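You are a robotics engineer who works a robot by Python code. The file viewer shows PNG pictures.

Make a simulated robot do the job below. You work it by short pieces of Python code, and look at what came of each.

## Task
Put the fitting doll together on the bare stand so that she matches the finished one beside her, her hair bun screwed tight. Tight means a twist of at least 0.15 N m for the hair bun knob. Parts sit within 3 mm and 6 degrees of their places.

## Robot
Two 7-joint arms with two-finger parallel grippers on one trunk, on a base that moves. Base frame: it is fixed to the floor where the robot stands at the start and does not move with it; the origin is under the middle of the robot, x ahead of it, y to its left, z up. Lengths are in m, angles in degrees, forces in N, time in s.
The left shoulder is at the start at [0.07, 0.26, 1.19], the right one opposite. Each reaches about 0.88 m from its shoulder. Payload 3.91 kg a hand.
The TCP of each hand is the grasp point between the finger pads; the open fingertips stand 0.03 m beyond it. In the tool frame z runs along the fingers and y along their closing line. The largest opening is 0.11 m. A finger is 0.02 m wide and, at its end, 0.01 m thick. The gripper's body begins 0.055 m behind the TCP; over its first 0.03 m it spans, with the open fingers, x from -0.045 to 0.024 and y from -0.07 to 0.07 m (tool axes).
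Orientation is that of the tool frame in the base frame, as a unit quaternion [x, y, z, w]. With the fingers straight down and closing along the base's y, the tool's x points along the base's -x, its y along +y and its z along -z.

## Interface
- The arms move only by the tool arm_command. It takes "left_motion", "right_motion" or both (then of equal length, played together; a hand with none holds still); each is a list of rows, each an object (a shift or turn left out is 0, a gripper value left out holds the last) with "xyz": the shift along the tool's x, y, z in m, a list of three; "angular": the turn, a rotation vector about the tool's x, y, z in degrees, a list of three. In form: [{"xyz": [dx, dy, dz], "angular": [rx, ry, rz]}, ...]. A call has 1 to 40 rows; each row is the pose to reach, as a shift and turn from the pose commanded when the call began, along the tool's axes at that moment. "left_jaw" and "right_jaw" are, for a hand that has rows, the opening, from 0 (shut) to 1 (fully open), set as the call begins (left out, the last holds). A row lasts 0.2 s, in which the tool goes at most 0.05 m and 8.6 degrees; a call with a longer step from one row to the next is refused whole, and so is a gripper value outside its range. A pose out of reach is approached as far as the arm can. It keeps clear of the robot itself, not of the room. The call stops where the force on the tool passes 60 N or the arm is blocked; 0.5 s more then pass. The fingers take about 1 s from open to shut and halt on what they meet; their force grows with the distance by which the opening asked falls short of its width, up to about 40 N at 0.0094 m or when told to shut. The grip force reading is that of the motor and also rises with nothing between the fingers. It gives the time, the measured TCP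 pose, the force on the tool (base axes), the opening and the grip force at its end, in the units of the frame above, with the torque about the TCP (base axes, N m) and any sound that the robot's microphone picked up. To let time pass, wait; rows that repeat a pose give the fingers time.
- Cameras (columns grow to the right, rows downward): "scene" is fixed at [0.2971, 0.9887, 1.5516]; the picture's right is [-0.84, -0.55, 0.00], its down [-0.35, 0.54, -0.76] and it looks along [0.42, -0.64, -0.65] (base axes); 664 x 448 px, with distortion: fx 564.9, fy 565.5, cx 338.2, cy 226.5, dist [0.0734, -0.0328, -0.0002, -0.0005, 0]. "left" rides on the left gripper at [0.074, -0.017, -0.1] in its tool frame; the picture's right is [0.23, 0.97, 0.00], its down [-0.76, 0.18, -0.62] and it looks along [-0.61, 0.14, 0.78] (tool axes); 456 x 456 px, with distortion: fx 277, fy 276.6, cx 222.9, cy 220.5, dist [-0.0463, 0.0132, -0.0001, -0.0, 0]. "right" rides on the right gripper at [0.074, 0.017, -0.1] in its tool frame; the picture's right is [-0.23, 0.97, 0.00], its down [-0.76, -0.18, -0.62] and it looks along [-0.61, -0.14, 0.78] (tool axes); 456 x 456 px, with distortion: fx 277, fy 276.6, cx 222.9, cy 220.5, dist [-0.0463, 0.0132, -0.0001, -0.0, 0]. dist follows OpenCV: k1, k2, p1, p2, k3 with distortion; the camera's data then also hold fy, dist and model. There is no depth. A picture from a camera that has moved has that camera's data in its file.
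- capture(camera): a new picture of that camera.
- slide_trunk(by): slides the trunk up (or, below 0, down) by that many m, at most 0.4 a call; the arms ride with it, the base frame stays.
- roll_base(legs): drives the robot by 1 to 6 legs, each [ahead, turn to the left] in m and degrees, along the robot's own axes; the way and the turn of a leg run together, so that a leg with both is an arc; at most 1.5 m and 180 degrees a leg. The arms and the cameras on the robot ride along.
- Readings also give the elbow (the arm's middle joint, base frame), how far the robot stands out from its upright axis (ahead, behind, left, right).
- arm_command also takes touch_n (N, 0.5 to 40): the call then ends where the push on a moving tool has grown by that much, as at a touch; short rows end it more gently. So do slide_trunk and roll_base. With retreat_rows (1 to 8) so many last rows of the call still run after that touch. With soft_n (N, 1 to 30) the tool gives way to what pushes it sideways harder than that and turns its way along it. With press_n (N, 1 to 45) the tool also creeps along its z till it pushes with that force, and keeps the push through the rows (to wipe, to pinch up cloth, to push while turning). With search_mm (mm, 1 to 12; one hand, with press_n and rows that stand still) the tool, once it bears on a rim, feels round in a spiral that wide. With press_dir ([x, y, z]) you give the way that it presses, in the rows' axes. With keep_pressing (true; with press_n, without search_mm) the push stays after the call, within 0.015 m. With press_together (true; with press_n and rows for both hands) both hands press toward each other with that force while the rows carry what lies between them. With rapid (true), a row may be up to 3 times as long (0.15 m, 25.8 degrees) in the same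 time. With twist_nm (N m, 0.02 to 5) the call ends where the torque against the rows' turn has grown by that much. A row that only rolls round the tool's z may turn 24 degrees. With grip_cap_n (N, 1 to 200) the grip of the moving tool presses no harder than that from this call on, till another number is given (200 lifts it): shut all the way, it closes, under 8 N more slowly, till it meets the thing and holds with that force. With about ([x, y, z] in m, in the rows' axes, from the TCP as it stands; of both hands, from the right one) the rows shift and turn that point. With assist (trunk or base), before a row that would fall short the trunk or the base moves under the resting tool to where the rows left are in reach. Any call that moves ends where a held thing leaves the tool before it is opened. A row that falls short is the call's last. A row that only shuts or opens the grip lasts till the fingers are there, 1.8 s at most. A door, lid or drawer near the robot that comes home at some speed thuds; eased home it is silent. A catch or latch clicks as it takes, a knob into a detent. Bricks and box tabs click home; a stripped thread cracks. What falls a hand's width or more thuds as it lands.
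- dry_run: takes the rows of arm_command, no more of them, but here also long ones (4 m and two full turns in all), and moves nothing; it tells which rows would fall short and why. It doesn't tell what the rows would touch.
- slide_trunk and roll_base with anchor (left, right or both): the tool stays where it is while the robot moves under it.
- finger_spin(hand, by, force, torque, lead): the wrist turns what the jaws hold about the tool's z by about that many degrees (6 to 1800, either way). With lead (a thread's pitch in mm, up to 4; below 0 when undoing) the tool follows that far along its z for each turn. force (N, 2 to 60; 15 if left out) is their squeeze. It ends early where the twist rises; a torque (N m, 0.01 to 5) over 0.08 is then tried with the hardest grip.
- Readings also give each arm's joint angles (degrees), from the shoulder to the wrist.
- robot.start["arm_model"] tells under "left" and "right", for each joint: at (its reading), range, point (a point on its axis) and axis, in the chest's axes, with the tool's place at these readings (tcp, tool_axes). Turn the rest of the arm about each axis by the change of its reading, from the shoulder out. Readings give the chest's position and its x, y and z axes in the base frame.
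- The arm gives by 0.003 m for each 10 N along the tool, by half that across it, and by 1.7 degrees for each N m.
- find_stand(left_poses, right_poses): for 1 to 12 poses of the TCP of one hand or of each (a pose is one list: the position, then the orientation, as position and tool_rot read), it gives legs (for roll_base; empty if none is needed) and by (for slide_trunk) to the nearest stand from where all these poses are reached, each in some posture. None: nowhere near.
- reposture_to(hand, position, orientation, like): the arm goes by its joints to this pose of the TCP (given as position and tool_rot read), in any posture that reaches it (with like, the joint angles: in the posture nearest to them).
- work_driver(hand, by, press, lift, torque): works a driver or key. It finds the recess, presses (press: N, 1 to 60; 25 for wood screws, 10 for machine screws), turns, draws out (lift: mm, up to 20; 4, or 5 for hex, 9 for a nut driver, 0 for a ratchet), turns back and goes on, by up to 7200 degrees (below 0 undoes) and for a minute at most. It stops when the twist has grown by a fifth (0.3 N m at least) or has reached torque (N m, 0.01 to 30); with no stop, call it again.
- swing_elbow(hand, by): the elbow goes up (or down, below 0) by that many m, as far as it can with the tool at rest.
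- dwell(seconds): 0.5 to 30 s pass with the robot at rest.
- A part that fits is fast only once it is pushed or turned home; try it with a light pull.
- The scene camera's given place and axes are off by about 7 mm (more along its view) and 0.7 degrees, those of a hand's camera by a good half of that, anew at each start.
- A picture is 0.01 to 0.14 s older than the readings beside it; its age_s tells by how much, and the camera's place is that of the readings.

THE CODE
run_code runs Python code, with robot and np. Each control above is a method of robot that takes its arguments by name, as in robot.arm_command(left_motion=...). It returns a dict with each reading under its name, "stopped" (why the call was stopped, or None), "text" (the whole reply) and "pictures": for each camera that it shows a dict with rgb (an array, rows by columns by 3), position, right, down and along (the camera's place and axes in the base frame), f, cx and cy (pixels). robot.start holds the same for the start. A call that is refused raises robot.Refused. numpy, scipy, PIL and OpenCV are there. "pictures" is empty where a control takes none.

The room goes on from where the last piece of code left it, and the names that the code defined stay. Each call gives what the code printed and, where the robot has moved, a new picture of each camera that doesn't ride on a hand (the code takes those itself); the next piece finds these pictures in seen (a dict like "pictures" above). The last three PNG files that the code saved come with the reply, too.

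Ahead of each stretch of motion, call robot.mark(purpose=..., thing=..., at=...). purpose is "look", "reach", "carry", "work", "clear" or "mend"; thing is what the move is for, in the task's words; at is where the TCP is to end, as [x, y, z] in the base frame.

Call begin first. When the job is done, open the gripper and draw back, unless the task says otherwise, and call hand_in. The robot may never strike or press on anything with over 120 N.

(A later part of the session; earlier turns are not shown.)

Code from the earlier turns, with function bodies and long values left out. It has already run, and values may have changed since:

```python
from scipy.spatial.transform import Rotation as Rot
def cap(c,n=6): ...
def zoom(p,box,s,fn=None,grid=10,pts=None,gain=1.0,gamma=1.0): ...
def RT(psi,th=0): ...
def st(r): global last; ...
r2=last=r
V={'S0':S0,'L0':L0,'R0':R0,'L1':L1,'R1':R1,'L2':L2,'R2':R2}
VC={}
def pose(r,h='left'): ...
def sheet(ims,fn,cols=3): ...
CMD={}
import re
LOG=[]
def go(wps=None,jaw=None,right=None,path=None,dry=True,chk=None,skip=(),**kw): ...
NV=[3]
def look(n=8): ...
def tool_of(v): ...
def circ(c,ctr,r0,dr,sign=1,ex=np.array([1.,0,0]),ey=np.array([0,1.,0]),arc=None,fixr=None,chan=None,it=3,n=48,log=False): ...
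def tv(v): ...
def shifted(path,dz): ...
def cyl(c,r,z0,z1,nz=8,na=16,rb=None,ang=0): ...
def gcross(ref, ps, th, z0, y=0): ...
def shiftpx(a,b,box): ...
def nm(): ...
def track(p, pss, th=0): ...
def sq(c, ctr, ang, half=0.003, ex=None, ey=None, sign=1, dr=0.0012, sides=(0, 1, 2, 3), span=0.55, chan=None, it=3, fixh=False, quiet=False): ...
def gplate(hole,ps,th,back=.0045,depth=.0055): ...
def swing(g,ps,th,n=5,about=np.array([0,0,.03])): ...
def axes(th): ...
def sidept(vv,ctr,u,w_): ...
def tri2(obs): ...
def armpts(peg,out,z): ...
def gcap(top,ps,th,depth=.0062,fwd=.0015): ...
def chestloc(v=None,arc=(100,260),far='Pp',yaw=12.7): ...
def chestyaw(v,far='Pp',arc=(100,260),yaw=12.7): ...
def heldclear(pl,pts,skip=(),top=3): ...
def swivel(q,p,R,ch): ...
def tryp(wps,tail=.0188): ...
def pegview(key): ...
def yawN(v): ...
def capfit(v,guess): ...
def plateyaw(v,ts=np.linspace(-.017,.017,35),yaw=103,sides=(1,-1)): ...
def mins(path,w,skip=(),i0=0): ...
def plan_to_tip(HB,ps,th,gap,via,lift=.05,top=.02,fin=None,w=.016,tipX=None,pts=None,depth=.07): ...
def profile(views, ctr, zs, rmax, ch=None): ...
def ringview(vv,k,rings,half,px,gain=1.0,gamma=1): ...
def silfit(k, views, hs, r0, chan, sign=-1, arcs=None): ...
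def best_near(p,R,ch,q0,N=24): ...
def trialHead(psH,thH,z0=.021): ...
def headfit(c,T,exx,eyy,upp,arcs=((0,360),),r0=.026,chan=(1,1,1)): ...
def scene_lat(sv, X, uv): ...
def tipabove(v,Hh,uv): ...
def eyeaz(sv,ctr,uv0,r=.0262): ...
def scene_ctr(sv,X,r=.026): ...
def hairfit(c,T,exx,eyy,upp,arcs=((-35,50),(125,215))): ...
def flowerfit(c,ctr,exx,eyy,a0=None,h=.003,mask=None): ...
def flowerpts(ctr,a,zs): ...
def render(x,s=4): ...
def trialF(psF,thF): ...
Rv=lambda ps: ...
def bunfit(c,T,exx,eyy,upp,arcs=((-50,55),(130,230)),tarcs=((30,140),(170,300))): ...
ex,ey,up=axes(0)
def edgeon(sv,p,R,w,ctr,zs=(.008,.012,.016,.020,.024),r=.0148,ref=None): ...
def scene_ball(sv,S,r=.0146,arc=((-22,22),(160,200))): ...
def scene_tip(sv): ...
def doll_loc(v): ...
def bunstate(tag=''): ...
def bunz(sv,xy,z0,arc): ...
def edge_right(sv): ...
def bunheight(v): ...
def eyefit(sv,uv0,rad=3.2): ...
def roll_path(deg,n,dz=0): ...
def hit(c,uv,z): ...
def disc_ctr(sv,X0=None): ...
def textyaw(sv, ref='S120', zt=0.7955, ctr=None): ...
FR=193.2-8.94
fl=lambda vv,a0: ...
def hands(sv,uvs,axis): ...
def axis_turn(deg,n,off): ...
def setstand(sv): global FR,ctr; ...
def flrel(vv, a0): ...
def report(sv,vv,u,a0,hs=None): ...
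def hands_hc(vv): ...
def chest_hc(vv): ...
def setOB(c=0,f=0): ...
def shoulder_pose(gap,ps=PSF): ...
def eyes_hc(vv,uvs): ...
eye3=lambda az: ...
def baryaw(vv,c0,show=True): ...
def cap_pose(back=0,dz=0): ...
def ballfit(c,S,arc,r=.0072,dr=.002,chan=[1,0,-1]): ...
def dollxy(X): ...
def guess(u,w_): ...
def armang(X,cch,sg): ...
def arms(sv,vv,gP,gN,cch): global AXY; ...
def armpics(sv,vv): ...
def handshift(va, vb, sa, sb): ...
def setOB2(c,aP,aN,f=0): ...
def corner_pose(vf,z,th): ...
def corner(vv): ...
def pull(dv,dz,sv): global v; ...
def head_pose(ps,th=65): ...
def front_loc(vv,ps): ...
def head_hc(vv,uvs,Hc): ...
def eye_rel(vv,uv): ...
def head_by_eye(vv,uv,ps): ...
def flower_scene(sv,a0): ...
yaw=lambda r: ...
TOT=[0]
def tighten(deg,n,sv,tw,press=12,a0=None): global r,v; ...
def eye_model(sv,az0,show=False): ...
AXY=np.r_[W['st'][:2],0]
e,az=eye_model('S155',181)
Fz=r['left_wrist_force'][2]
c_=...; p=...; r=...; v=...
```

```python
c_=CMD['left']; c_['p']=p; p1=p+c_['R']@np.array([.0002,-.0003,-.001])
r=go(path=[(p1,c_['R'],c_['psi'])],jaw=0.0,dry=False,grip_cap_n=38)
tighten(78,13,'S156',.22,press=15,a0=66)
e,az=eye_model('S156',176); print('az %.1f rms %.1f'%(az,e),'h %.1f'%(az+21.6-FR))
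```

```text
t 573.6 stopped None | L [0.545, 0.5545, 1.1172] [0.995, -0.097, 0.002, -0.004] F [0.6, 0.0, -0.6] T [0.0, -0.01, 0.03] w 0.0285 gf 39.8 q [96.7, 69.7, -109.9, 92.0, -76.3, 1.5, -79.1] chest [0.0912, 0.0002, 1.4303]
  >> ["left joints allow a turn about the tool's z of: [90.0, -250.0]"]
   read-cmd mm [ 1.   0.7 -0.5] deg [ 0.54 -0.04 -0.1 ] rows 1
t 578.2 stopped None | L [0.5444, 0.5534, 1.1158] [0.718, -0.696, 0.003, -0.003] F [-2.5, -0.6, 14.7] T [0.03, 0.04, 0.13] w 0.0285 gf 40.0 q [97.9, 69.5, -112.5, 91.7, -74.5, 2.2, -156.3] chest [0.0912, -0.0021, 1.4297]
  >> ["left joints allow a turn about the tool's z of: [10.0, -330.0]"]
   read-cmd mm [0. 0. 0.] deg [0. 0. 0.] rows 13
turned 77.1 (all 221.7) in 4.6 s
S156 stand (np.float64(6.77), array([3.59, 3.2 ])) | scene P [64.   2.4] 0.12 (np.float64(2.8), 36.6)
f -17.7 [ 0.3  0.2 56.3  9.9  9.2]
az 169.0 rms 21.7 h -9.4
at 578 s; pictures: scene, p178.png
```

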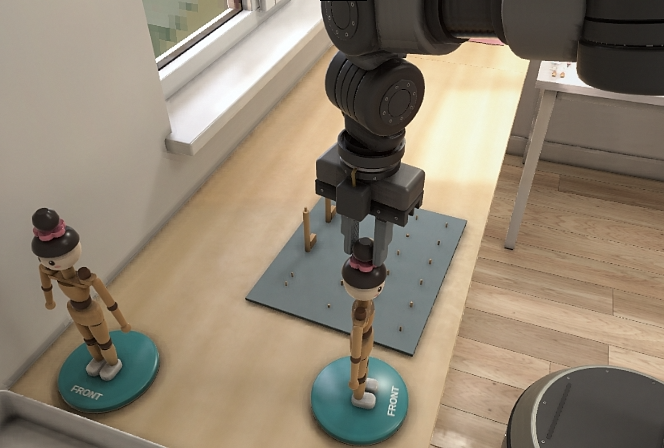

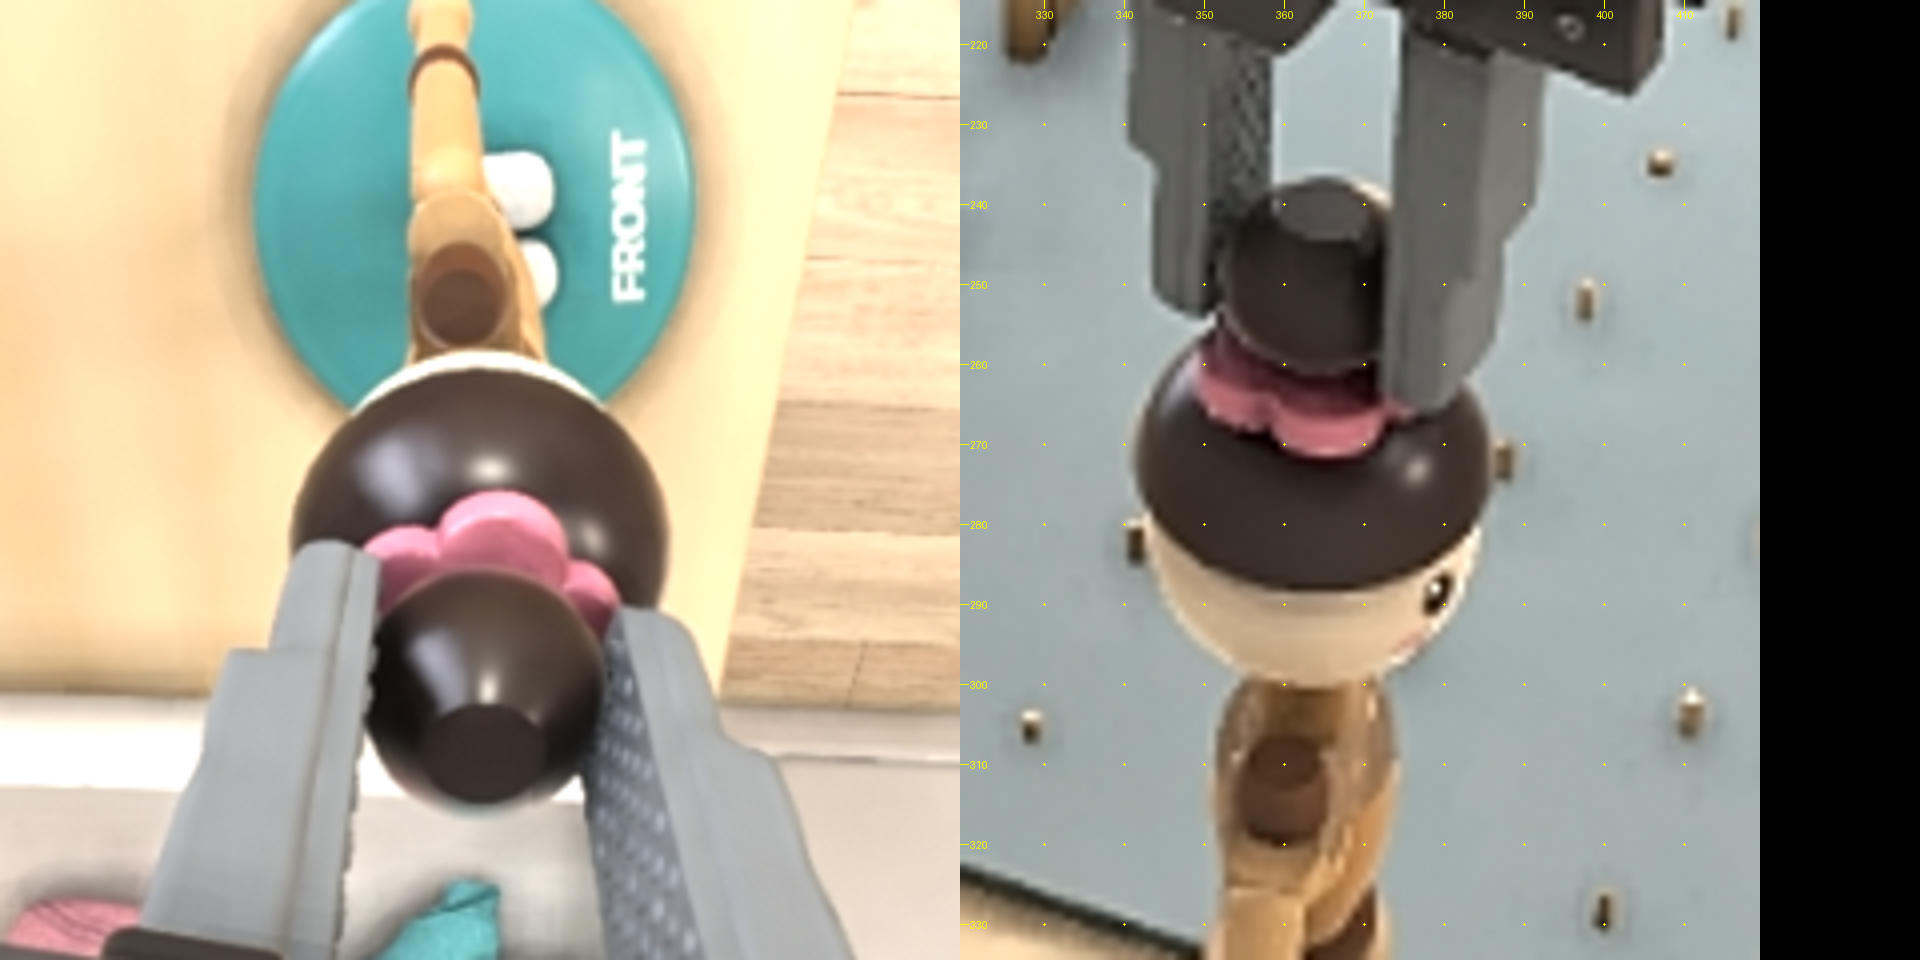

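```python
p,R=tool_of(v); c_=CMD['left']; print(np.round(p,4))
robot.mark(purpose='work',thing='hair bun',at=np.round(np.r_[p[:2],1.1195],4).tolist())
r=go(path=[(c_['p']+np.array([-.0003,0,.0072])*s,c_['R'],c_['psi']) for s in (.6,1)],dry=False)
Fz=r['left_wrist_force'][2]
def roll_rows(total,n,shift):
    # a long roll about the tool's z, as rows (the turn may pass 180 degrees)
    R_=CMD['left']['R']; w=np.r_[.5,np.ones(n-2),.5]; s=np.cumsum(w)/w.sum()
    return [{'xyz':(R_.T@shift*min(1,3*a)).tolist(),'angular':[0,0,float(total*a)]} for a in s]
if abs(Fz)<5:
    Rm=pose(r)[1]; CMD['left']=dict(p=p+[0,0,.001-Fz*.0005],R=Rm,psi=yaw(r)); c_=CMD['left']
    shift=np.r_[AXY[:2],1.1197]-c_['p']; print('shift',np.round(shift*1e3,1))
    rows=[{'xyz':[0,0,0],'angular':[0,0,0]}]+roll_rows(-315,15,shift)
    t=robot.dry_run(left_motion=rows)['text']; print(t)
    if 'every row' in t:
        r=robot.arm_command(left_motion=rows,left_jaw=.046/.11); st(r); LOG.append(r)
        CMD['left']=dict(p=c_['p']+shift,R=pose(r)[1],psi=yaw(r))
        v=look(); x=flrel(v,56); print('f %.1f'%(x[2]-67.2-(FR-193.2)))
        p,R=tool_of(v); o_=R.T@(AXY+[0,0,1.096]-p); print(np.round(p,4),np.round(R[:,2],4),np.round(o_*1e3,2))
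        T,o=bunfit(tv(v),np.array([.0,.0,p[2]-1.1095]),ex,ey,up); print('bun top in tool',np.round(T*1e3,2))
        zoom(V[v],(110,10,350,250),4,nm(),grid=0,gain=1.3)
```

```text
[0.5441 0.5545 1.117 ]
t 578.9 stopped None | L [0.5442, 0.5538, 1.1159] [0.715, -0.699, 0.003, -0.003] F [-0.3, -1.7, -0.4] T [0.0, -0.01, 0.02] w 0.0285 gf 39.6 q [98.2, 69.9, -112.3, 92.6, -74.8, 1.9, -156.4] chest [0.0924, 0.0003, 1.4298]
  >> ["left joints allow a turn about the tool's z of: [20.0, -330.0]"]
   read-cmd mm [ 0.1  0.4 -7.1] deg [ 0.   -0.   -0.49] rows 2
shift [-0.3  0.7  1.5]
every row is in reach
t 583.0 stopped None | L [0.5431, 0.5534, 1.1171] [-0.392, 0.92, 0.003, 0.003] F [0.0, 0.3, -0.6] T [0.0, -0.03, 0.01] w 0.0457 gf 0.0 q [98.3, 69.7, -111.9, 92.3, -75.7, 1.8, 158.6] chest [0.0926, 0.0, 1.4298]
f -17.9
[0.5443 0.556  1.1182] [ 0.0053  0.0076 -1.    ] [ 1.2  -0.21 22.18]
top r 6.88 e 0.03; ball r 14.57 e 0.08; centre offset ahead 0.08 left 0.10
bun top in tool [ 0.78 -0.12  8.69]
at 583 s; pictures: scene, p179.png
```

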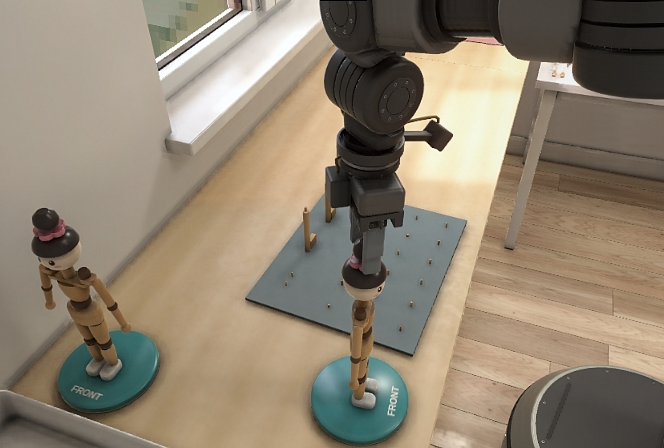

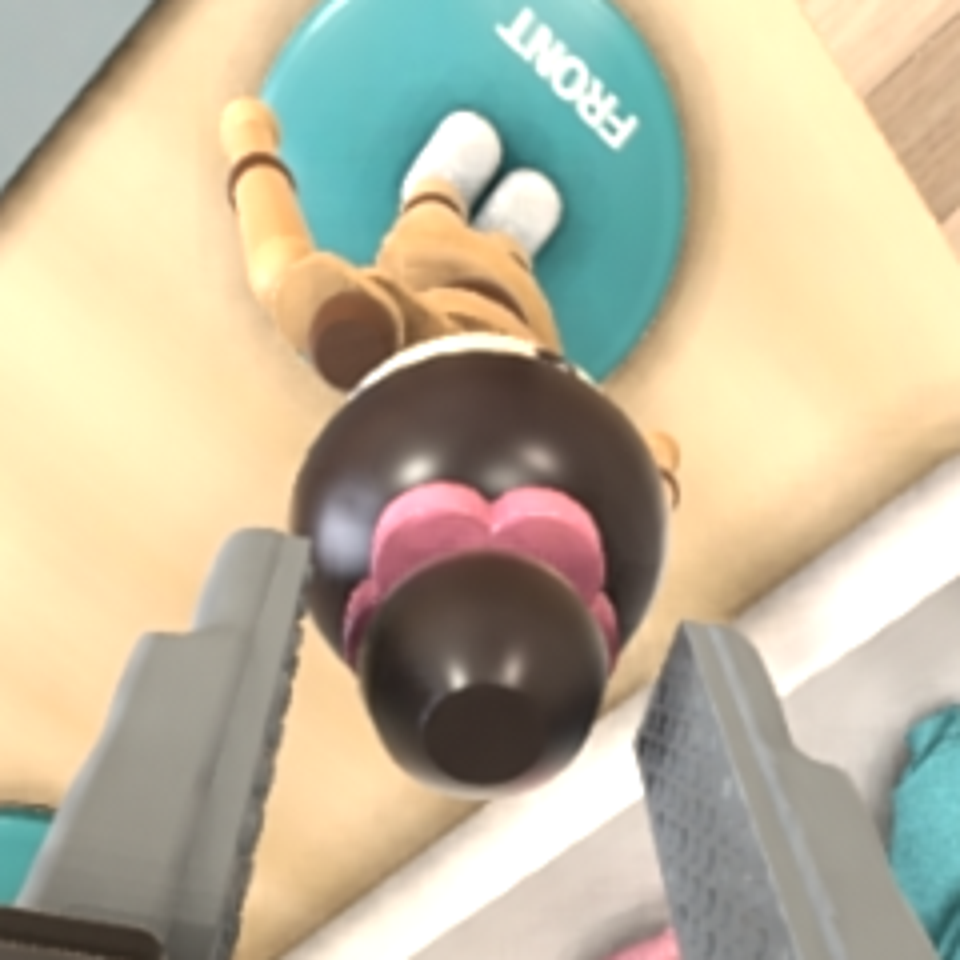

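```python
c_=CMD['left']; c_['p']=p; p1=p+c_['R']@np.array([.0009,-.0001,-.0005])
r=go(path=[(p1,c_['R'],c_['psi'])],jaw=0.0,dry=False,grip_cap_n=40)
def stroke(total,n,sv,tw,press,a0,az0):
    global v,r
    j0=last['left_joint angles'][6]; t0=last['time_s']
    kw={} if tw is None else dict(twist_nm=tw)
    r=robot.arm_command(left_motion=[{'xyz':[0,0,0],'angular':[0,0,total*(i+1)/n]} for i in range(n)],press_n=press,**kw); st(r); LOG.append(r)
    print([l for l in r['text'].split('\n') if not re.match(r'(time_s|left_|right_|trunk travel|robot x|stands out|chest )',l)])
    p,R=pose(r); CMD['left']=dict(p=p,R=R,psi=yaw(r)); TOT[0]+=j0-r['left_joint angles'][6]
    print('turned %.1f (all %.1f) in %.1f s'%(j0-r['left_joint angles'][6],TOT[0],r['time_s']-t0))
    v=look(); V[sv]=cap('scene',8); arms(sv,None,(64,2),None,2.2)
    x=flrel(v,a0); print('f %.1f (mod 72)'%((x[2]-67.2-(FR-193.2)+50)%72-50),np.round(x,1))
    e,az=eye_model(sv,az0); print('az %.1f rms %.1f'%(az,e),'h %.1f'%(az+21.6-FR))
    sheet([zoom(V[v],(110,10,350,250),4,None,grid=0,gain=1.3),zoom(V[sv],(320,215,420,335),8,None,grid=10,gain=1.4)],nm())
if np.linalg.norm(r['left_wrist_force'])<4.5: stroke(320,16,'S157',.27,30,36,153)
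```

```text
t 583.8 stopped None | L [0.5432, 0.5534, 1.1172] [-0.39, 0.921, 0.003, 0.004] F [1.5, 0.1, 0.7] T [0.09, 0.03, 0.03] w 0.0294 gf 40.3 q [98.3, 69.7, -111.8, 92.4, -75.8, 1.7, 158.3] chest [0.0927, 0.0002, 1.4298]
  >> ["left joints allow a turn about the tool's z of: [330.0, -10.0]"]
   read-cmd mm [-0.6 -1.9 -1.5] deg [ 0.05 -0.1  -0.26] rows 1
t 585.1 stopped stopped in row 3 (left hand): the torque grew by the amount asked; the commanded pose is now the measured one | L [0.5444, 0.5541, 1.1145] [-0.026, 1.0, 0.001, 0.004] F [-1.5, -1.9, 4.3] T [0.05, 0.07, -0.05] w 0.0286 gf 40.1 q [97.6, 69.8, -111.4, 92.2, -75.2, 1.8, 115.2] chest [0.0928, 0.0002, 1.4295]
["left joints allow a turn about the tool's z of: [290.0, -60.0]", 'stopped in row 3 (left hand): the torque grew by the amount asked; the commanded pose is now the measured one']
turned 43.1 (all 264.8) in 1.3 s
S157 stand (np.float64(8.51), array([4.78, 2.29])) | scene P [64.4  1.9] 0.15 (np.float64(1.3), 36.9)
f -19.9 (mod 72) [-0.   0.5 55.8  9.8  9.2]
az 164.8 rms 16.0 h -15.4
at 585 s; pictures: scene, p180.png
```

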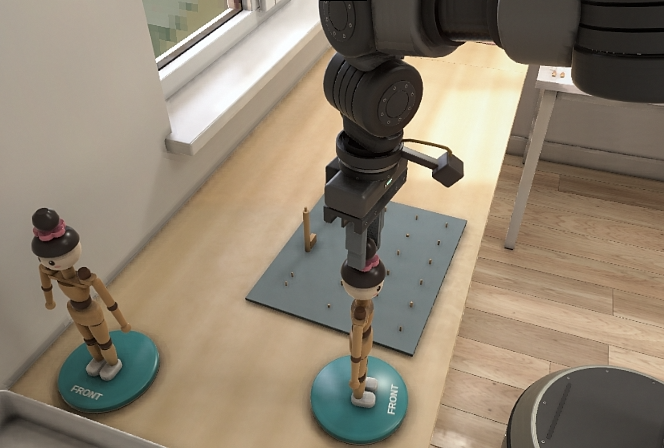

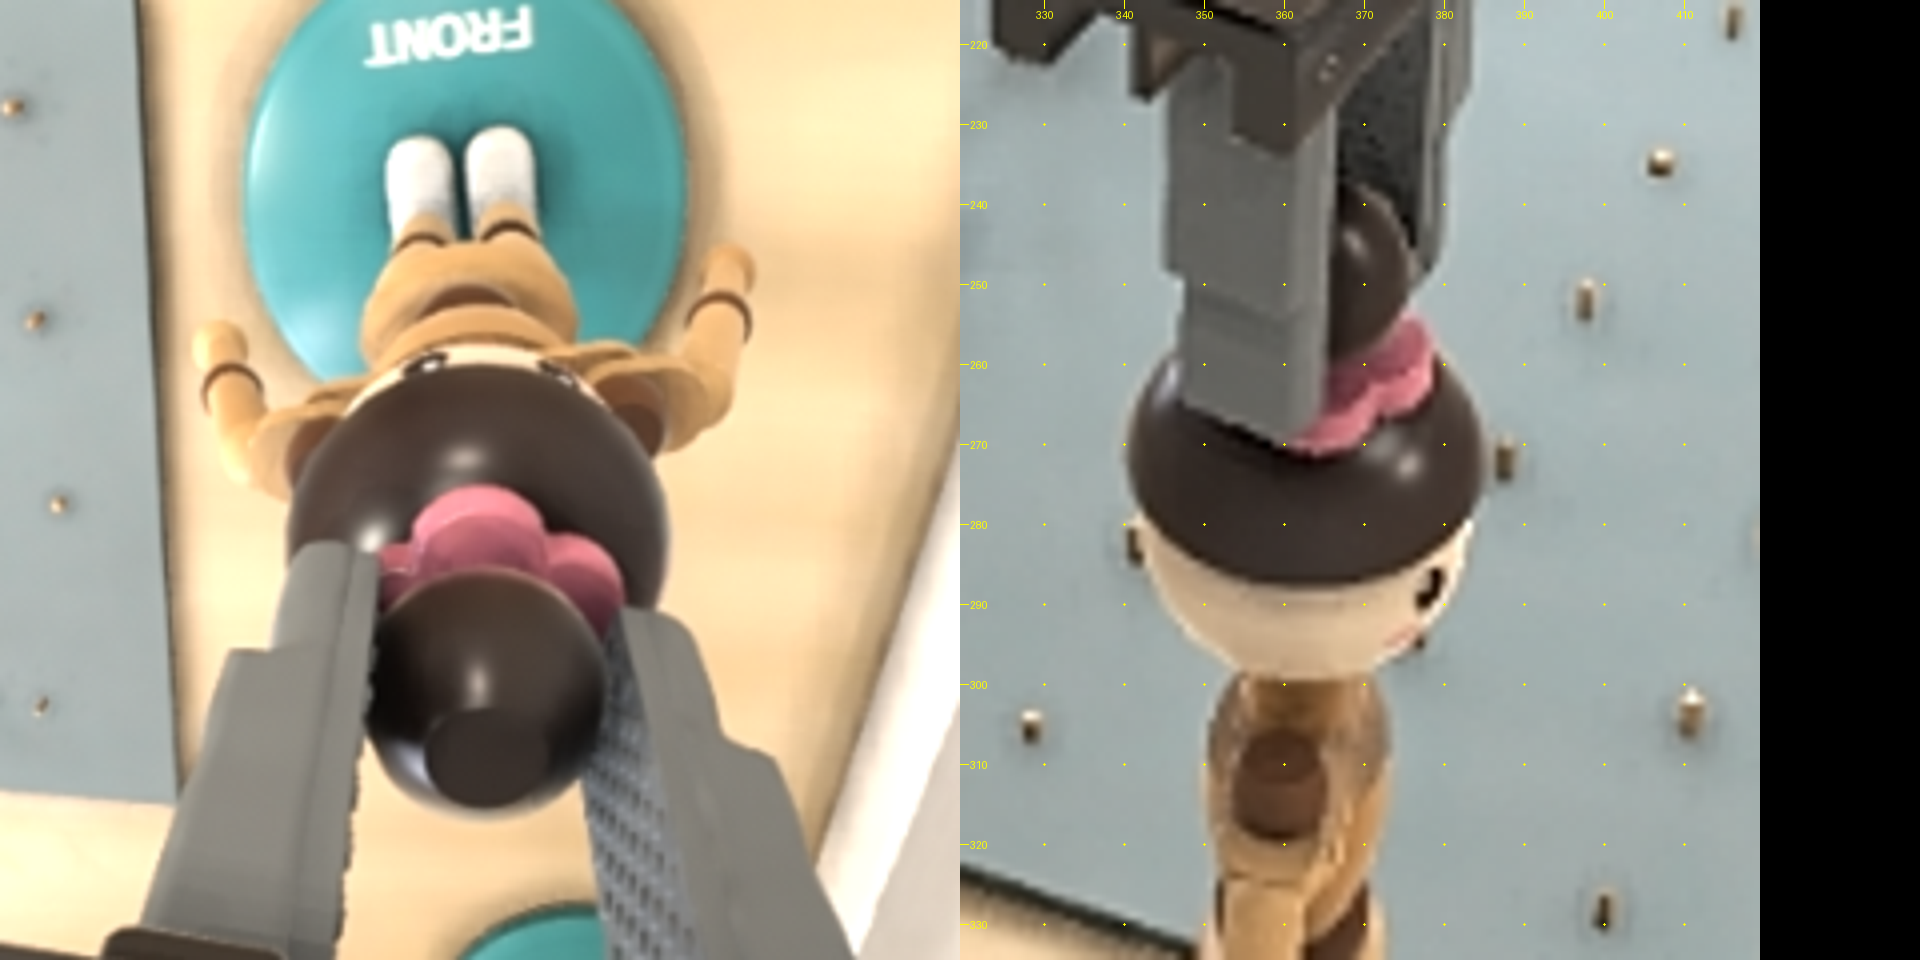

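```python
e,az=eye_model('S157',168); print('S157 az %.1f'%az,'h %.1f'%(az+21.6-FR))
def stroke2(angles,sv,tw,press,a0,az0):
    global v,r
    j0=last['left_joint angles'][6]; t0=last['time_s']
    kw={} if tw is None else dict(twist_nm=tw)
    r=robot.arm_command(left_motion=[{'xyz':[0,0,0],'angular':[0,0,float(a)]} for a in angles],press_n=press,**kw); st(r); LOG.append(r)
    print([l for l in r['text'].split('\n') if not re.match(r'(time_s|left_|right_|trunk travel|robot x|stands out|chest )',l)])
    p,R=pose(r); CMD['left']=dict(p=p,R=R,psi=yaw(r)); TOT[0]+=j0-r['left_joint angles'][6]
    print('turned %.1f (all %.1f) in %.1f s'%(j0-r['left_joint angles'][6],TOT[0],r['time_s']-t0))
    v=look(); V[sv]=cap('scene',8); arms(sv,None,(64,2),None,2.2)
    x=flrel(v,a0); print('f %.1f (mod 72)'%((x[2]-67.2-(FR-193.2)+50)%72-50),np.round(x,1),'TCP z by the picture %.4f'%tool_of(v)[0][2])
    e,az=eye_model(sv,az0); print('az %.1f rms %.1f'%(az,e),'h %.1f'%(az+21.6-FR))
    sheet([zoom(V[v],(110,10,350,250),4,None,grid=0,gain=1.3),zoom(V[sv],(320,215,420,335),8,None,grid=10,gain=1.4)],nm())
print('TCP z by the picture %.4f'%tool_of(v)[0][2])
stroke2([0]*6+[3,8,14,20,26,32,38,44],'S158',.25,27,50,164)
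```

```text
S157 az 169.8 h -10.4
TCP z by the picture 1.1155
t 587.3 stopped stopped in row 9 (left hand): the torque grew by the amount asked; the commanded pose is now the measured one | L [0.5458, 0.5536, 1.1154] [-0.003, 1.0, 0.0, 0.003] F [-3.0, -3.0, 7.0] T [-0.02, 0.12, -0.04] w 0.0286 gf 40.6 q [97.0, 69.6, -110.7, 91.6, -75.5, 1.9, 112.2] chest [0.0926, -0.0002, 1.4294]
["left joints allow a turn about the tool's z of: [290.0, -60.0]", 'stopped in row 9 (left hand): the torque grew by the amount asked; the commanded pose is now the measured one']
turned 3.0 (all 267.8) in 2.2 s
S158 stand (np.float64(9.29), array([5.25, 1.94])) | scene P [64.4  1.9] 0.23 (np.float64(1.3), 36.9)
f -20.9 (mod 72) [-0.2  0.5 55.6  9.7  9.1] TCP z by the picture 1.1156
az 169.5 rms 22.5 h -11.4
at 588 s; pictures: scene, p181.png
```

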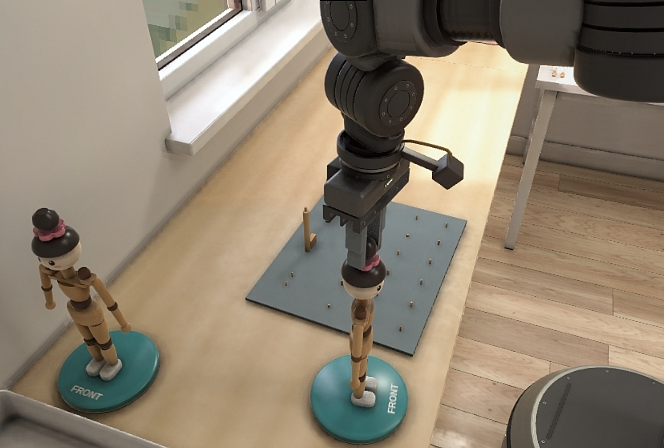

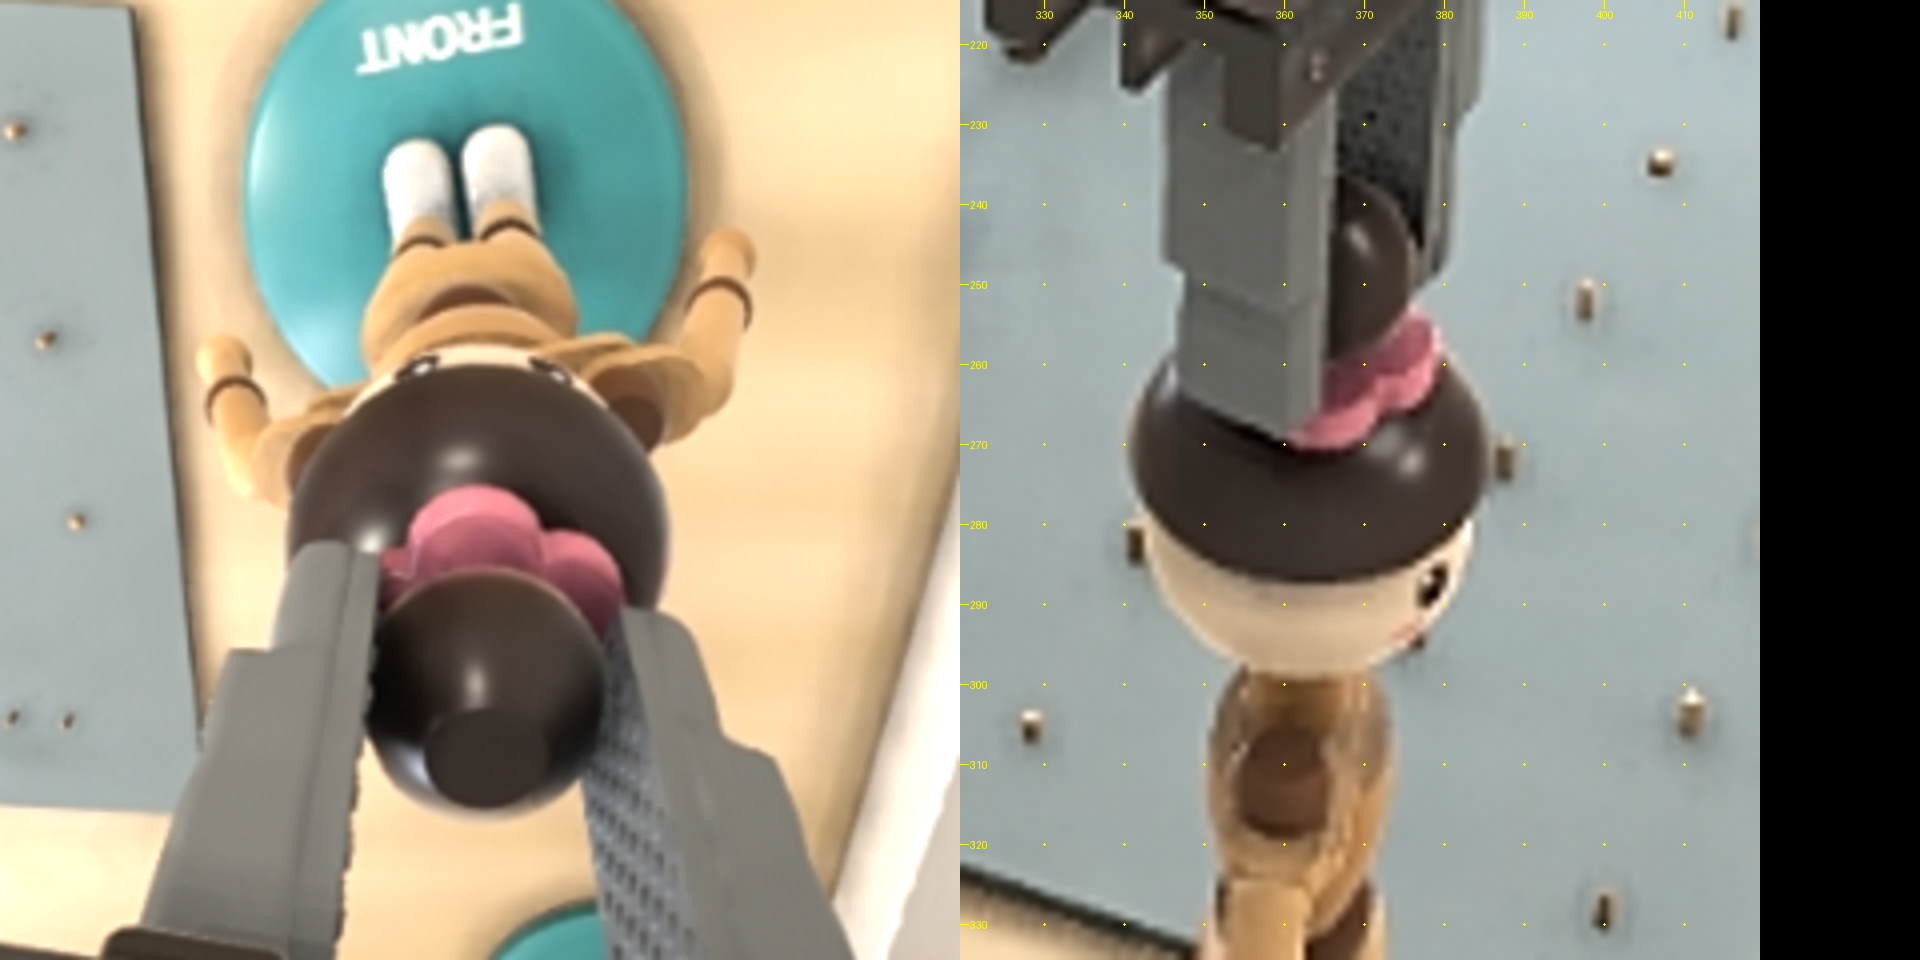

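```python
import io,contextlib
def tipgap(vv):
    # height of the bun's top in the tool frame, from where its top disc lies when held (it is then on the tool's mid-plane y=0), and from its radius
    t=tv(vv)
    with contextlib.redirect_stdout(io.StringIO()):
        T=np.array([0,0,.007])
        for dr in(.002,.0008): T,r_,e=circ(t,T,.007,dr,sign=0,ex=ex,ey=ey,arc=[(30,140),(170,300)],log=True,fixr=.007 if dr>.001 else None)
        S=np.array([0,0,.0205]); d=S-t['position']; L=np.linalg.norm(d); d/=L; e1=ex-d*(ex@d); e1/=np.linalg.norm(e1); e2=np.cross(d,e1)*np.sign(np.cross(d,e1)@ey)
    return np.round(T*1e3,2),round(r_*1e3,2)
for k in range(122,NV[0]+1):
    vv='L%d'%k; l=V[vv]['last']
    if l['left_grip_width']<.031 and l['left_grip_width']>.027:
        print(vv,l['time_s'],'Fz',l['left_wrist_force'][2],'w',l['left_grip_width'],'z read',l['left_position'][2],'z pic %.4f'%tool_of(vv)[0][2],vv in VC,tipgap(vv))
sheet([zoom(V[s_],(345,240,390,275),14,None,grid=0,gain=1.8) for s_ in ('S127','S154','S155','S156','S157','S158')],nm())
```

```text
L124 457.0 Fz 0.2 w 0.029 z read 1.1164 z pic 1.1176 True (array([0.81, 0.  , 7.  ]), np.float64(7.11))
L125 464.4 Fz 13.4 w 0.0285 z read 1.1144 z pic 1.1157 True (array([0.1 , 0.02, 7.  ]), np.float64(7.11))
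L126 468.4 Fz 2.2 w 0.0285 z read 1.1147 z pic 1.1157 True (array([-0.08,  0.06,  7.  ]), np.float64(7.09))
L133 493.3 Fz 12.9 w 0.0293 z read 1.1179 z pic 1.1185 True (array([ 1.89, -0.09,  7.  ]), np.float64(7.13))
L154 555.7 Fz 11.3 w 0.0283 z read 1.1155 z pic 1.1177 True (array([0.22, 0.03, 7.  ]), np.float64(7.15))
L155 564.1 Fz 13.5 w 0.0283 z read 1.1152 z pic 1.1164 True (array([-0.33,  0.13,  7.  ]), np.float64(7.16))
L156 567.7 Fz 15.1 w 0.0283 z read 1.1143 z pic 1.1149 True (array([-0.66,  0.15,  7.  ]), np.float64(7.02))
L157 568.7 Fz 16.0 w 0.0283 z read 1.1142 z pic 1.1166 True (array([-0.75,  0.22,  7.  ]), np.float64(6.98))
L159 578.2 Fz 14.7 w 0.0285 z read 1.1158 z pic 1.1170 True (array([-0.64,  0.01,  7.  ]), np.float64(6.95))
L161 585.1 Fz 4.3 w 0.0286 z read 1.1145 z pic 1.1155 True (array([-1.07,  0.52,  7.  ]), np.float64(7.02))
L162 587.3 Fz 7.0 w 0.0286 z read 1.1154 z pic 1.1156 True (array([-1.11,  0.52,  7.  ]), np.float64(7.03))
at 588 s; pictures: p182.png
```

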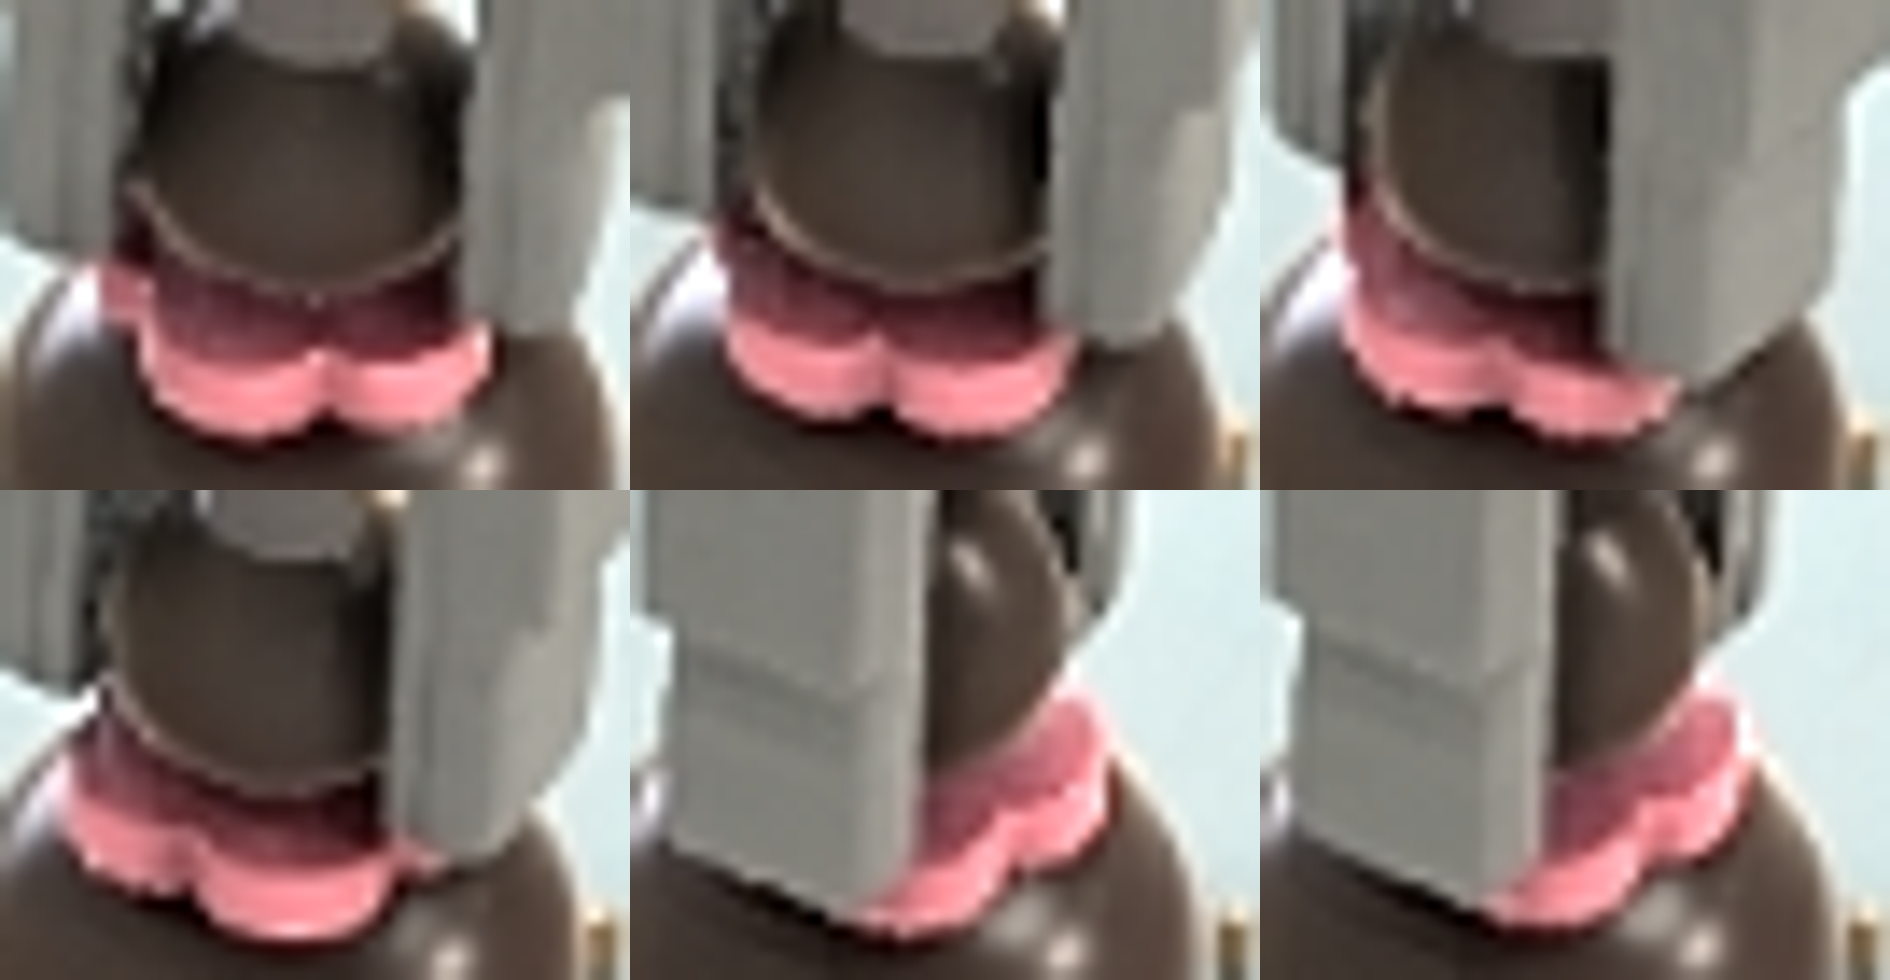

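```python
p,R=tool_of(v); c_=CMD['left']
robot.mark(purpose='work',thing='hair bun',at=np.round(p+[0,0,.007],4).tolist())
r=go(path=[(c_['p']+np.array([-.0005,-.0005,.0035])*s,c_['R'],c_['psi']) for s in (.6,1)],dry=False)
Fz=r['left_wrist_force'][2]
if abs(Fz)<5:
    Rm=pose(r)[1]; CMD['left']=dict(p=p+[0,0,-Fz*.0005],R=Rm,psi=yaw(r)); c_=CMD['left']; tgt=p+[0,0,.0072]
    r=go(path=[(c_['p'],Rm,c_['psi'])]+[(c_['p']+(tgt-c_['p'])*s,Rm,c_['psi']) for s in (.5,1)],jaw=.040)
    v=look(); V['S159']=cap('scene',8); arms('S159',None,(64,2),None,2.2); x=flrel(v,56); print('f %.1f'%(x[2]-67.2-(FR-193.2)))
    p,R=tool_of(v); o_=R.T@(AXY+[0,0,1.096]-p); print(np.round(p,4),np.round(R[:,2],4),np.round(o_*1e3,2))
    T,o=bunfit(tv(v),np.array([.0,.0,p[2]-1.109]),ex,ey,up); print('bun top in tool',np.round(T*1e3,2))
    sheet([zoom(V[v],(110,10,350,250),4,None,grid=0,gain=1.3),zoom(V['S159'],(320,215,420,335),8,None,grid=10,gain=1.4)],nm())
```

```text
t 588.1 stopped None | L [0.5454, 0.5546, 1.114] [-0.005, 1.0, -0.001, 0.005] F [-0.4, -3.2, 1.4] T [-0.13, 0.08, -0.04] w 0.0286 gf 39.4 q [96.9, 69.8, -110.6, 91.7, -75.3, 1.9, 112.2] chest [0.0923, -0.0001, 1.4294]
  >> ["left joints allow a turn about the tool's z of: [290.0, -60.0]"]
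   read-cmd mm [ 0.1  1.5 -4.9] deg [-0.11 -0.23  0.23] rows 2
t 589.6 stopped None | L [0.5459, 0.5551, 1.1234] [-0.005, 1.0, 0.001, 0.007] F [0.0, 1.2, -0.7] T [0.0, -0.02, 0.01] w 0.0405 gf 0.2 q [102.0, 69.6, -114.8, 92.6, -75.7, 3.2, 113.1] chest [0.0911, 0.001, 1.4234]
  >> ["left joints allow a turn about the tool's z of: [290.0, -60.0]"]
   read-cmd mm [0.6 1.1 0.6] deg [ 0.23 -0.23  0.  ] rows 3
S159 stand (np.float64(9.38), array([5.3 , 2.01])) | scene P [64.2  1.9] 0.23 (np.float64(1.3), 36.7)
f -20.7
[0.5481 0.5558 1.1239] [ 0.0129  0.0026 -0.9999] [ 2.98 -1.85 27.85]
top r 6.87 e 0.04; ball r 14.72 e 0.07; centre offset ahead -0.29 left 0.11
bun top in tool [ 2.47 -1.69 14.89]
at 590 s; pictures: scene, p183.png
```

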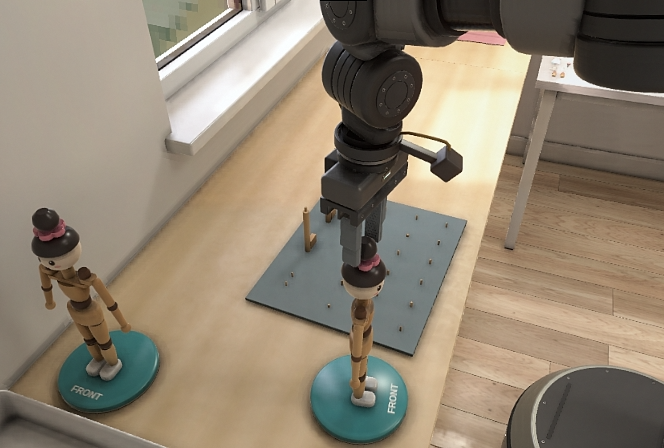

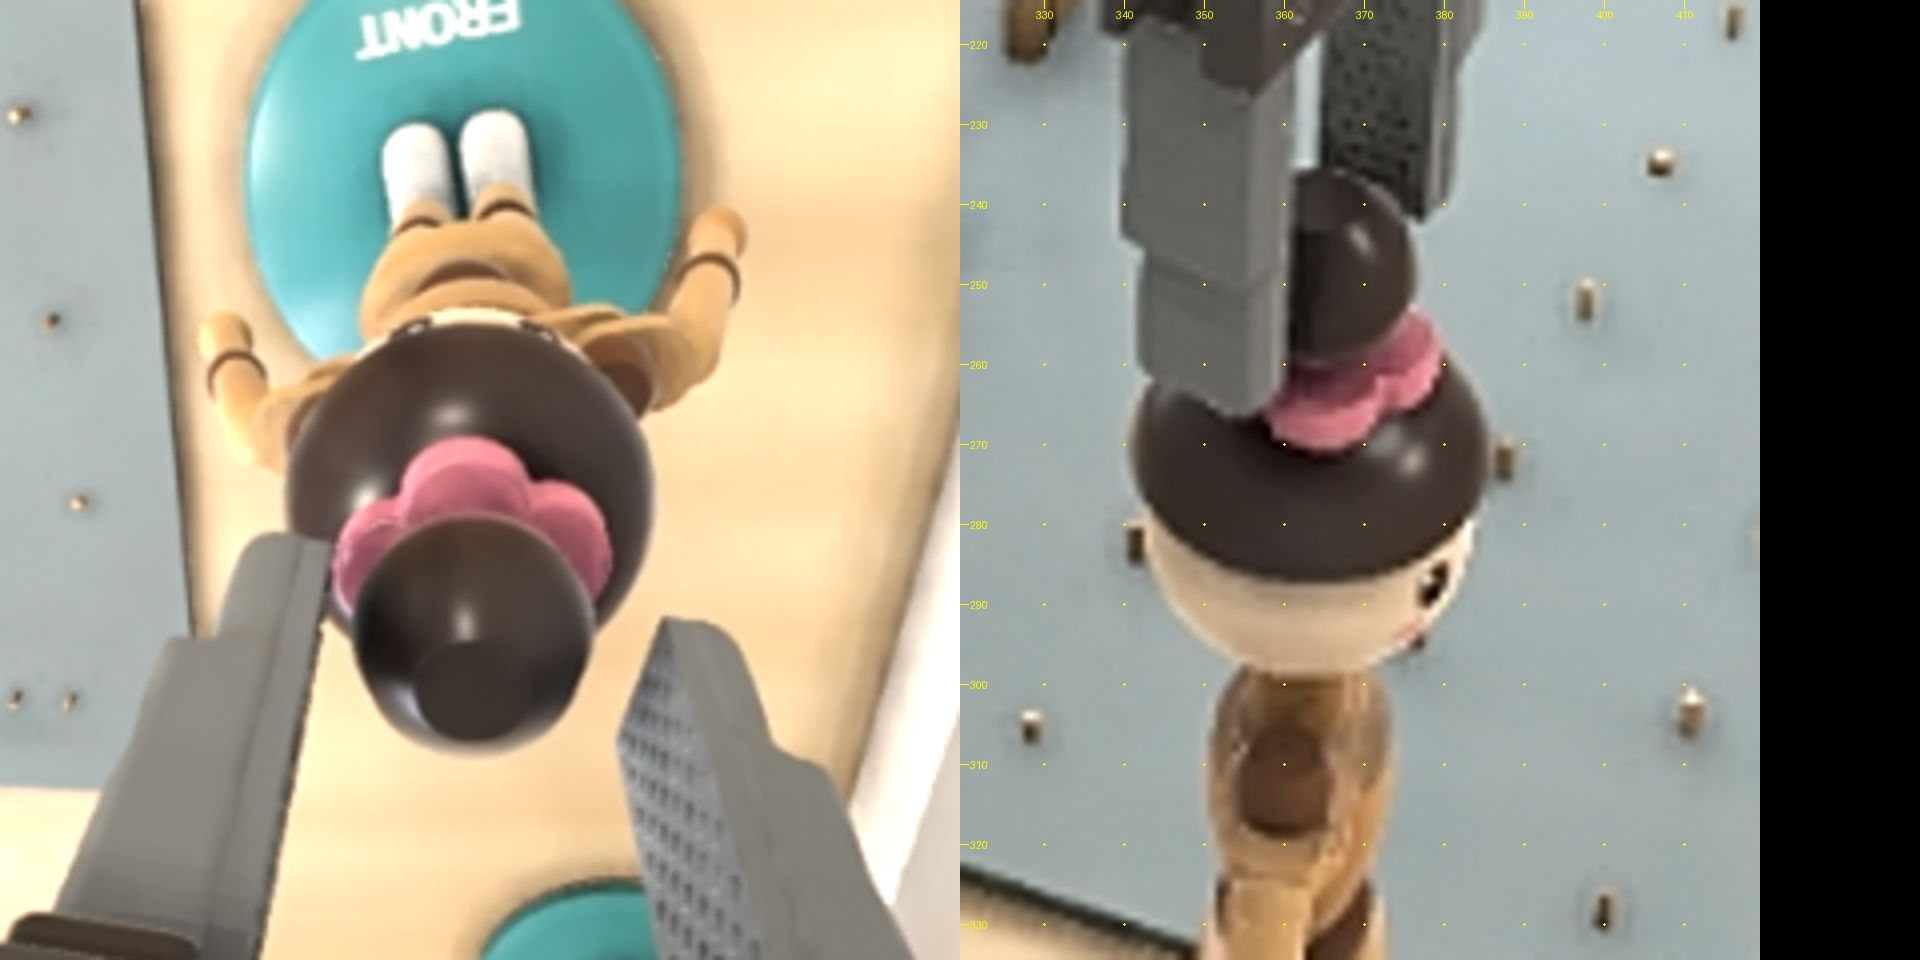

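```python
c_=CMD['left']; c_['p']=p; p1=p+c_['R']@np.array([.0029,-.0019,.0032])
r=go(path=[(p+(p1-p)*s,c_['R'],c_['psi']) for s in (.6,1)],dry=False)
v=look(); x=flrel(v,56); p,R=tool_of(v); o_=R.T@(AXY+[0,0,1.096]-p); print(np.round(p,4),np.round(R[:,2],4),np.round(o_*1e3,2))
T,o=bunfit(tv(v),np.array([.0,.0,p[2]-1.109]),ex,ey,up); print('bun top in tool',np.round(T*1e3,2))
```

```text
t 590.3 stopped None | L [0.5427, 0.5541, 1.1203] [-0.005, 1.0, 0.001, 0.007] F [-0.4, 0.2, 0.3] T [0.0, 0.02, 0.01] w 0.0405 gf 0.0 q [101.5, 70.0, -114.7, 93.3, -75.2, 2.7, 113.5] chest [0.091, 0.0011, 1.4237]
  >> ["left joints allow a turn about the tool's z of: [290.0, -60.0]"]
   read-cmd mm [-2.6  0.2 -0.4] deg [ 0.23 -0.23  0.  ] rows 2
[0.5437 0.5545 1.122 ] [ 0.0123  0.001  -0.9999] [-1.44 -0.58 26.03]
top r 7.01 e 0.03; ball r 14.90 e 0.08; centre offset ahead -0.19 left 0.17
bun top in tool [-2.16 -0.28 13.01]
at 590 s; pictures: scene
```

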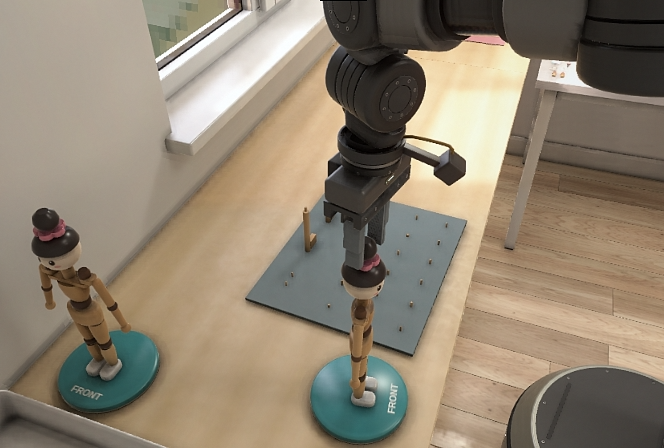

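```python
c_=CMD['left']; c_['p']=p; p1=p+c_['R']@np.array([-.0009,-.0004,.0003])
r=go(path=[(p1,c_['R'],c_['psi'])],jaw=0.0,dry=False,grip_cap_n=40)
v=look(); print('held',tipgap(v))
if np.linalg.norm(r['left_wrist_force'])<4.5:
    stroke2([0]*5+[5]+list(17+12*np.arange(14)),'S160',.25,20,40,160); print('held',tipgap(v))
```

```text
t 591.1 stopped None | L [0.5442, 0.5523, 1.1195] [-0.005, 1.0, 0.001, 0.007] F [-0.2, 0.4, 1.9] T [-0.02, -0.01, 0.0] w 0.0283 gf 40.2 q [101.4, 69.8, -114.7, 93.3, -75.2, 2.7, 113.6] chest [0.0908, 0.0013, 1.4237]
  >> ["left joints allow a turn about the tool's z of: [290.0, -60.0]"]
   read-cmd mm [-0.4 -1.9 -2.2] deg [ 0.23 -0.23  0.  ] rows 1
held (array([ 2.35, -0.53,  7.  ]), np.float64(6.67))
t 593.0 stopped stopped in row 8 (left hand): the torque grew by the amount asked; the commanded pose is now the measured one | L [0.5472, 0.5523, 1.1186] [0.019, 1.0, 0.002, 0.009] F [-1.9, -1.1, 1.1] T [-0.04, -0.01, -0.03] w 0.0285 gf 39.8 q [100.1, 69.8, -113.2, 93.0, -75.3, 2.2, 110.7] chest [0.0914, 0.0009, 1.4234]
["left joints allow a turn about the tool's z of: [280.0, -60.0]", 'stopped in row 8 (left hand): the torque grew by the amount asked; the commanded pose is now the measured one']
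turned 2.9 (all 270.7) in 1.9 s
S160 stand (np.float64(11.12), array([7.36, 1.27])) | scene P [63.6  1.5] 0.11 (np.float64(0.7), 36.1)
f -21.3 (mod 72) [-0.3  0.3 57.   9.7  9.2] TCP z by the picture 1.1187
az 171.0 rms 23.0 h -11.7
held (array([ 1.42, -0.22,  7.  ]), np.float64(6.78))
at 593 s; pictures: scene, p184.png
```

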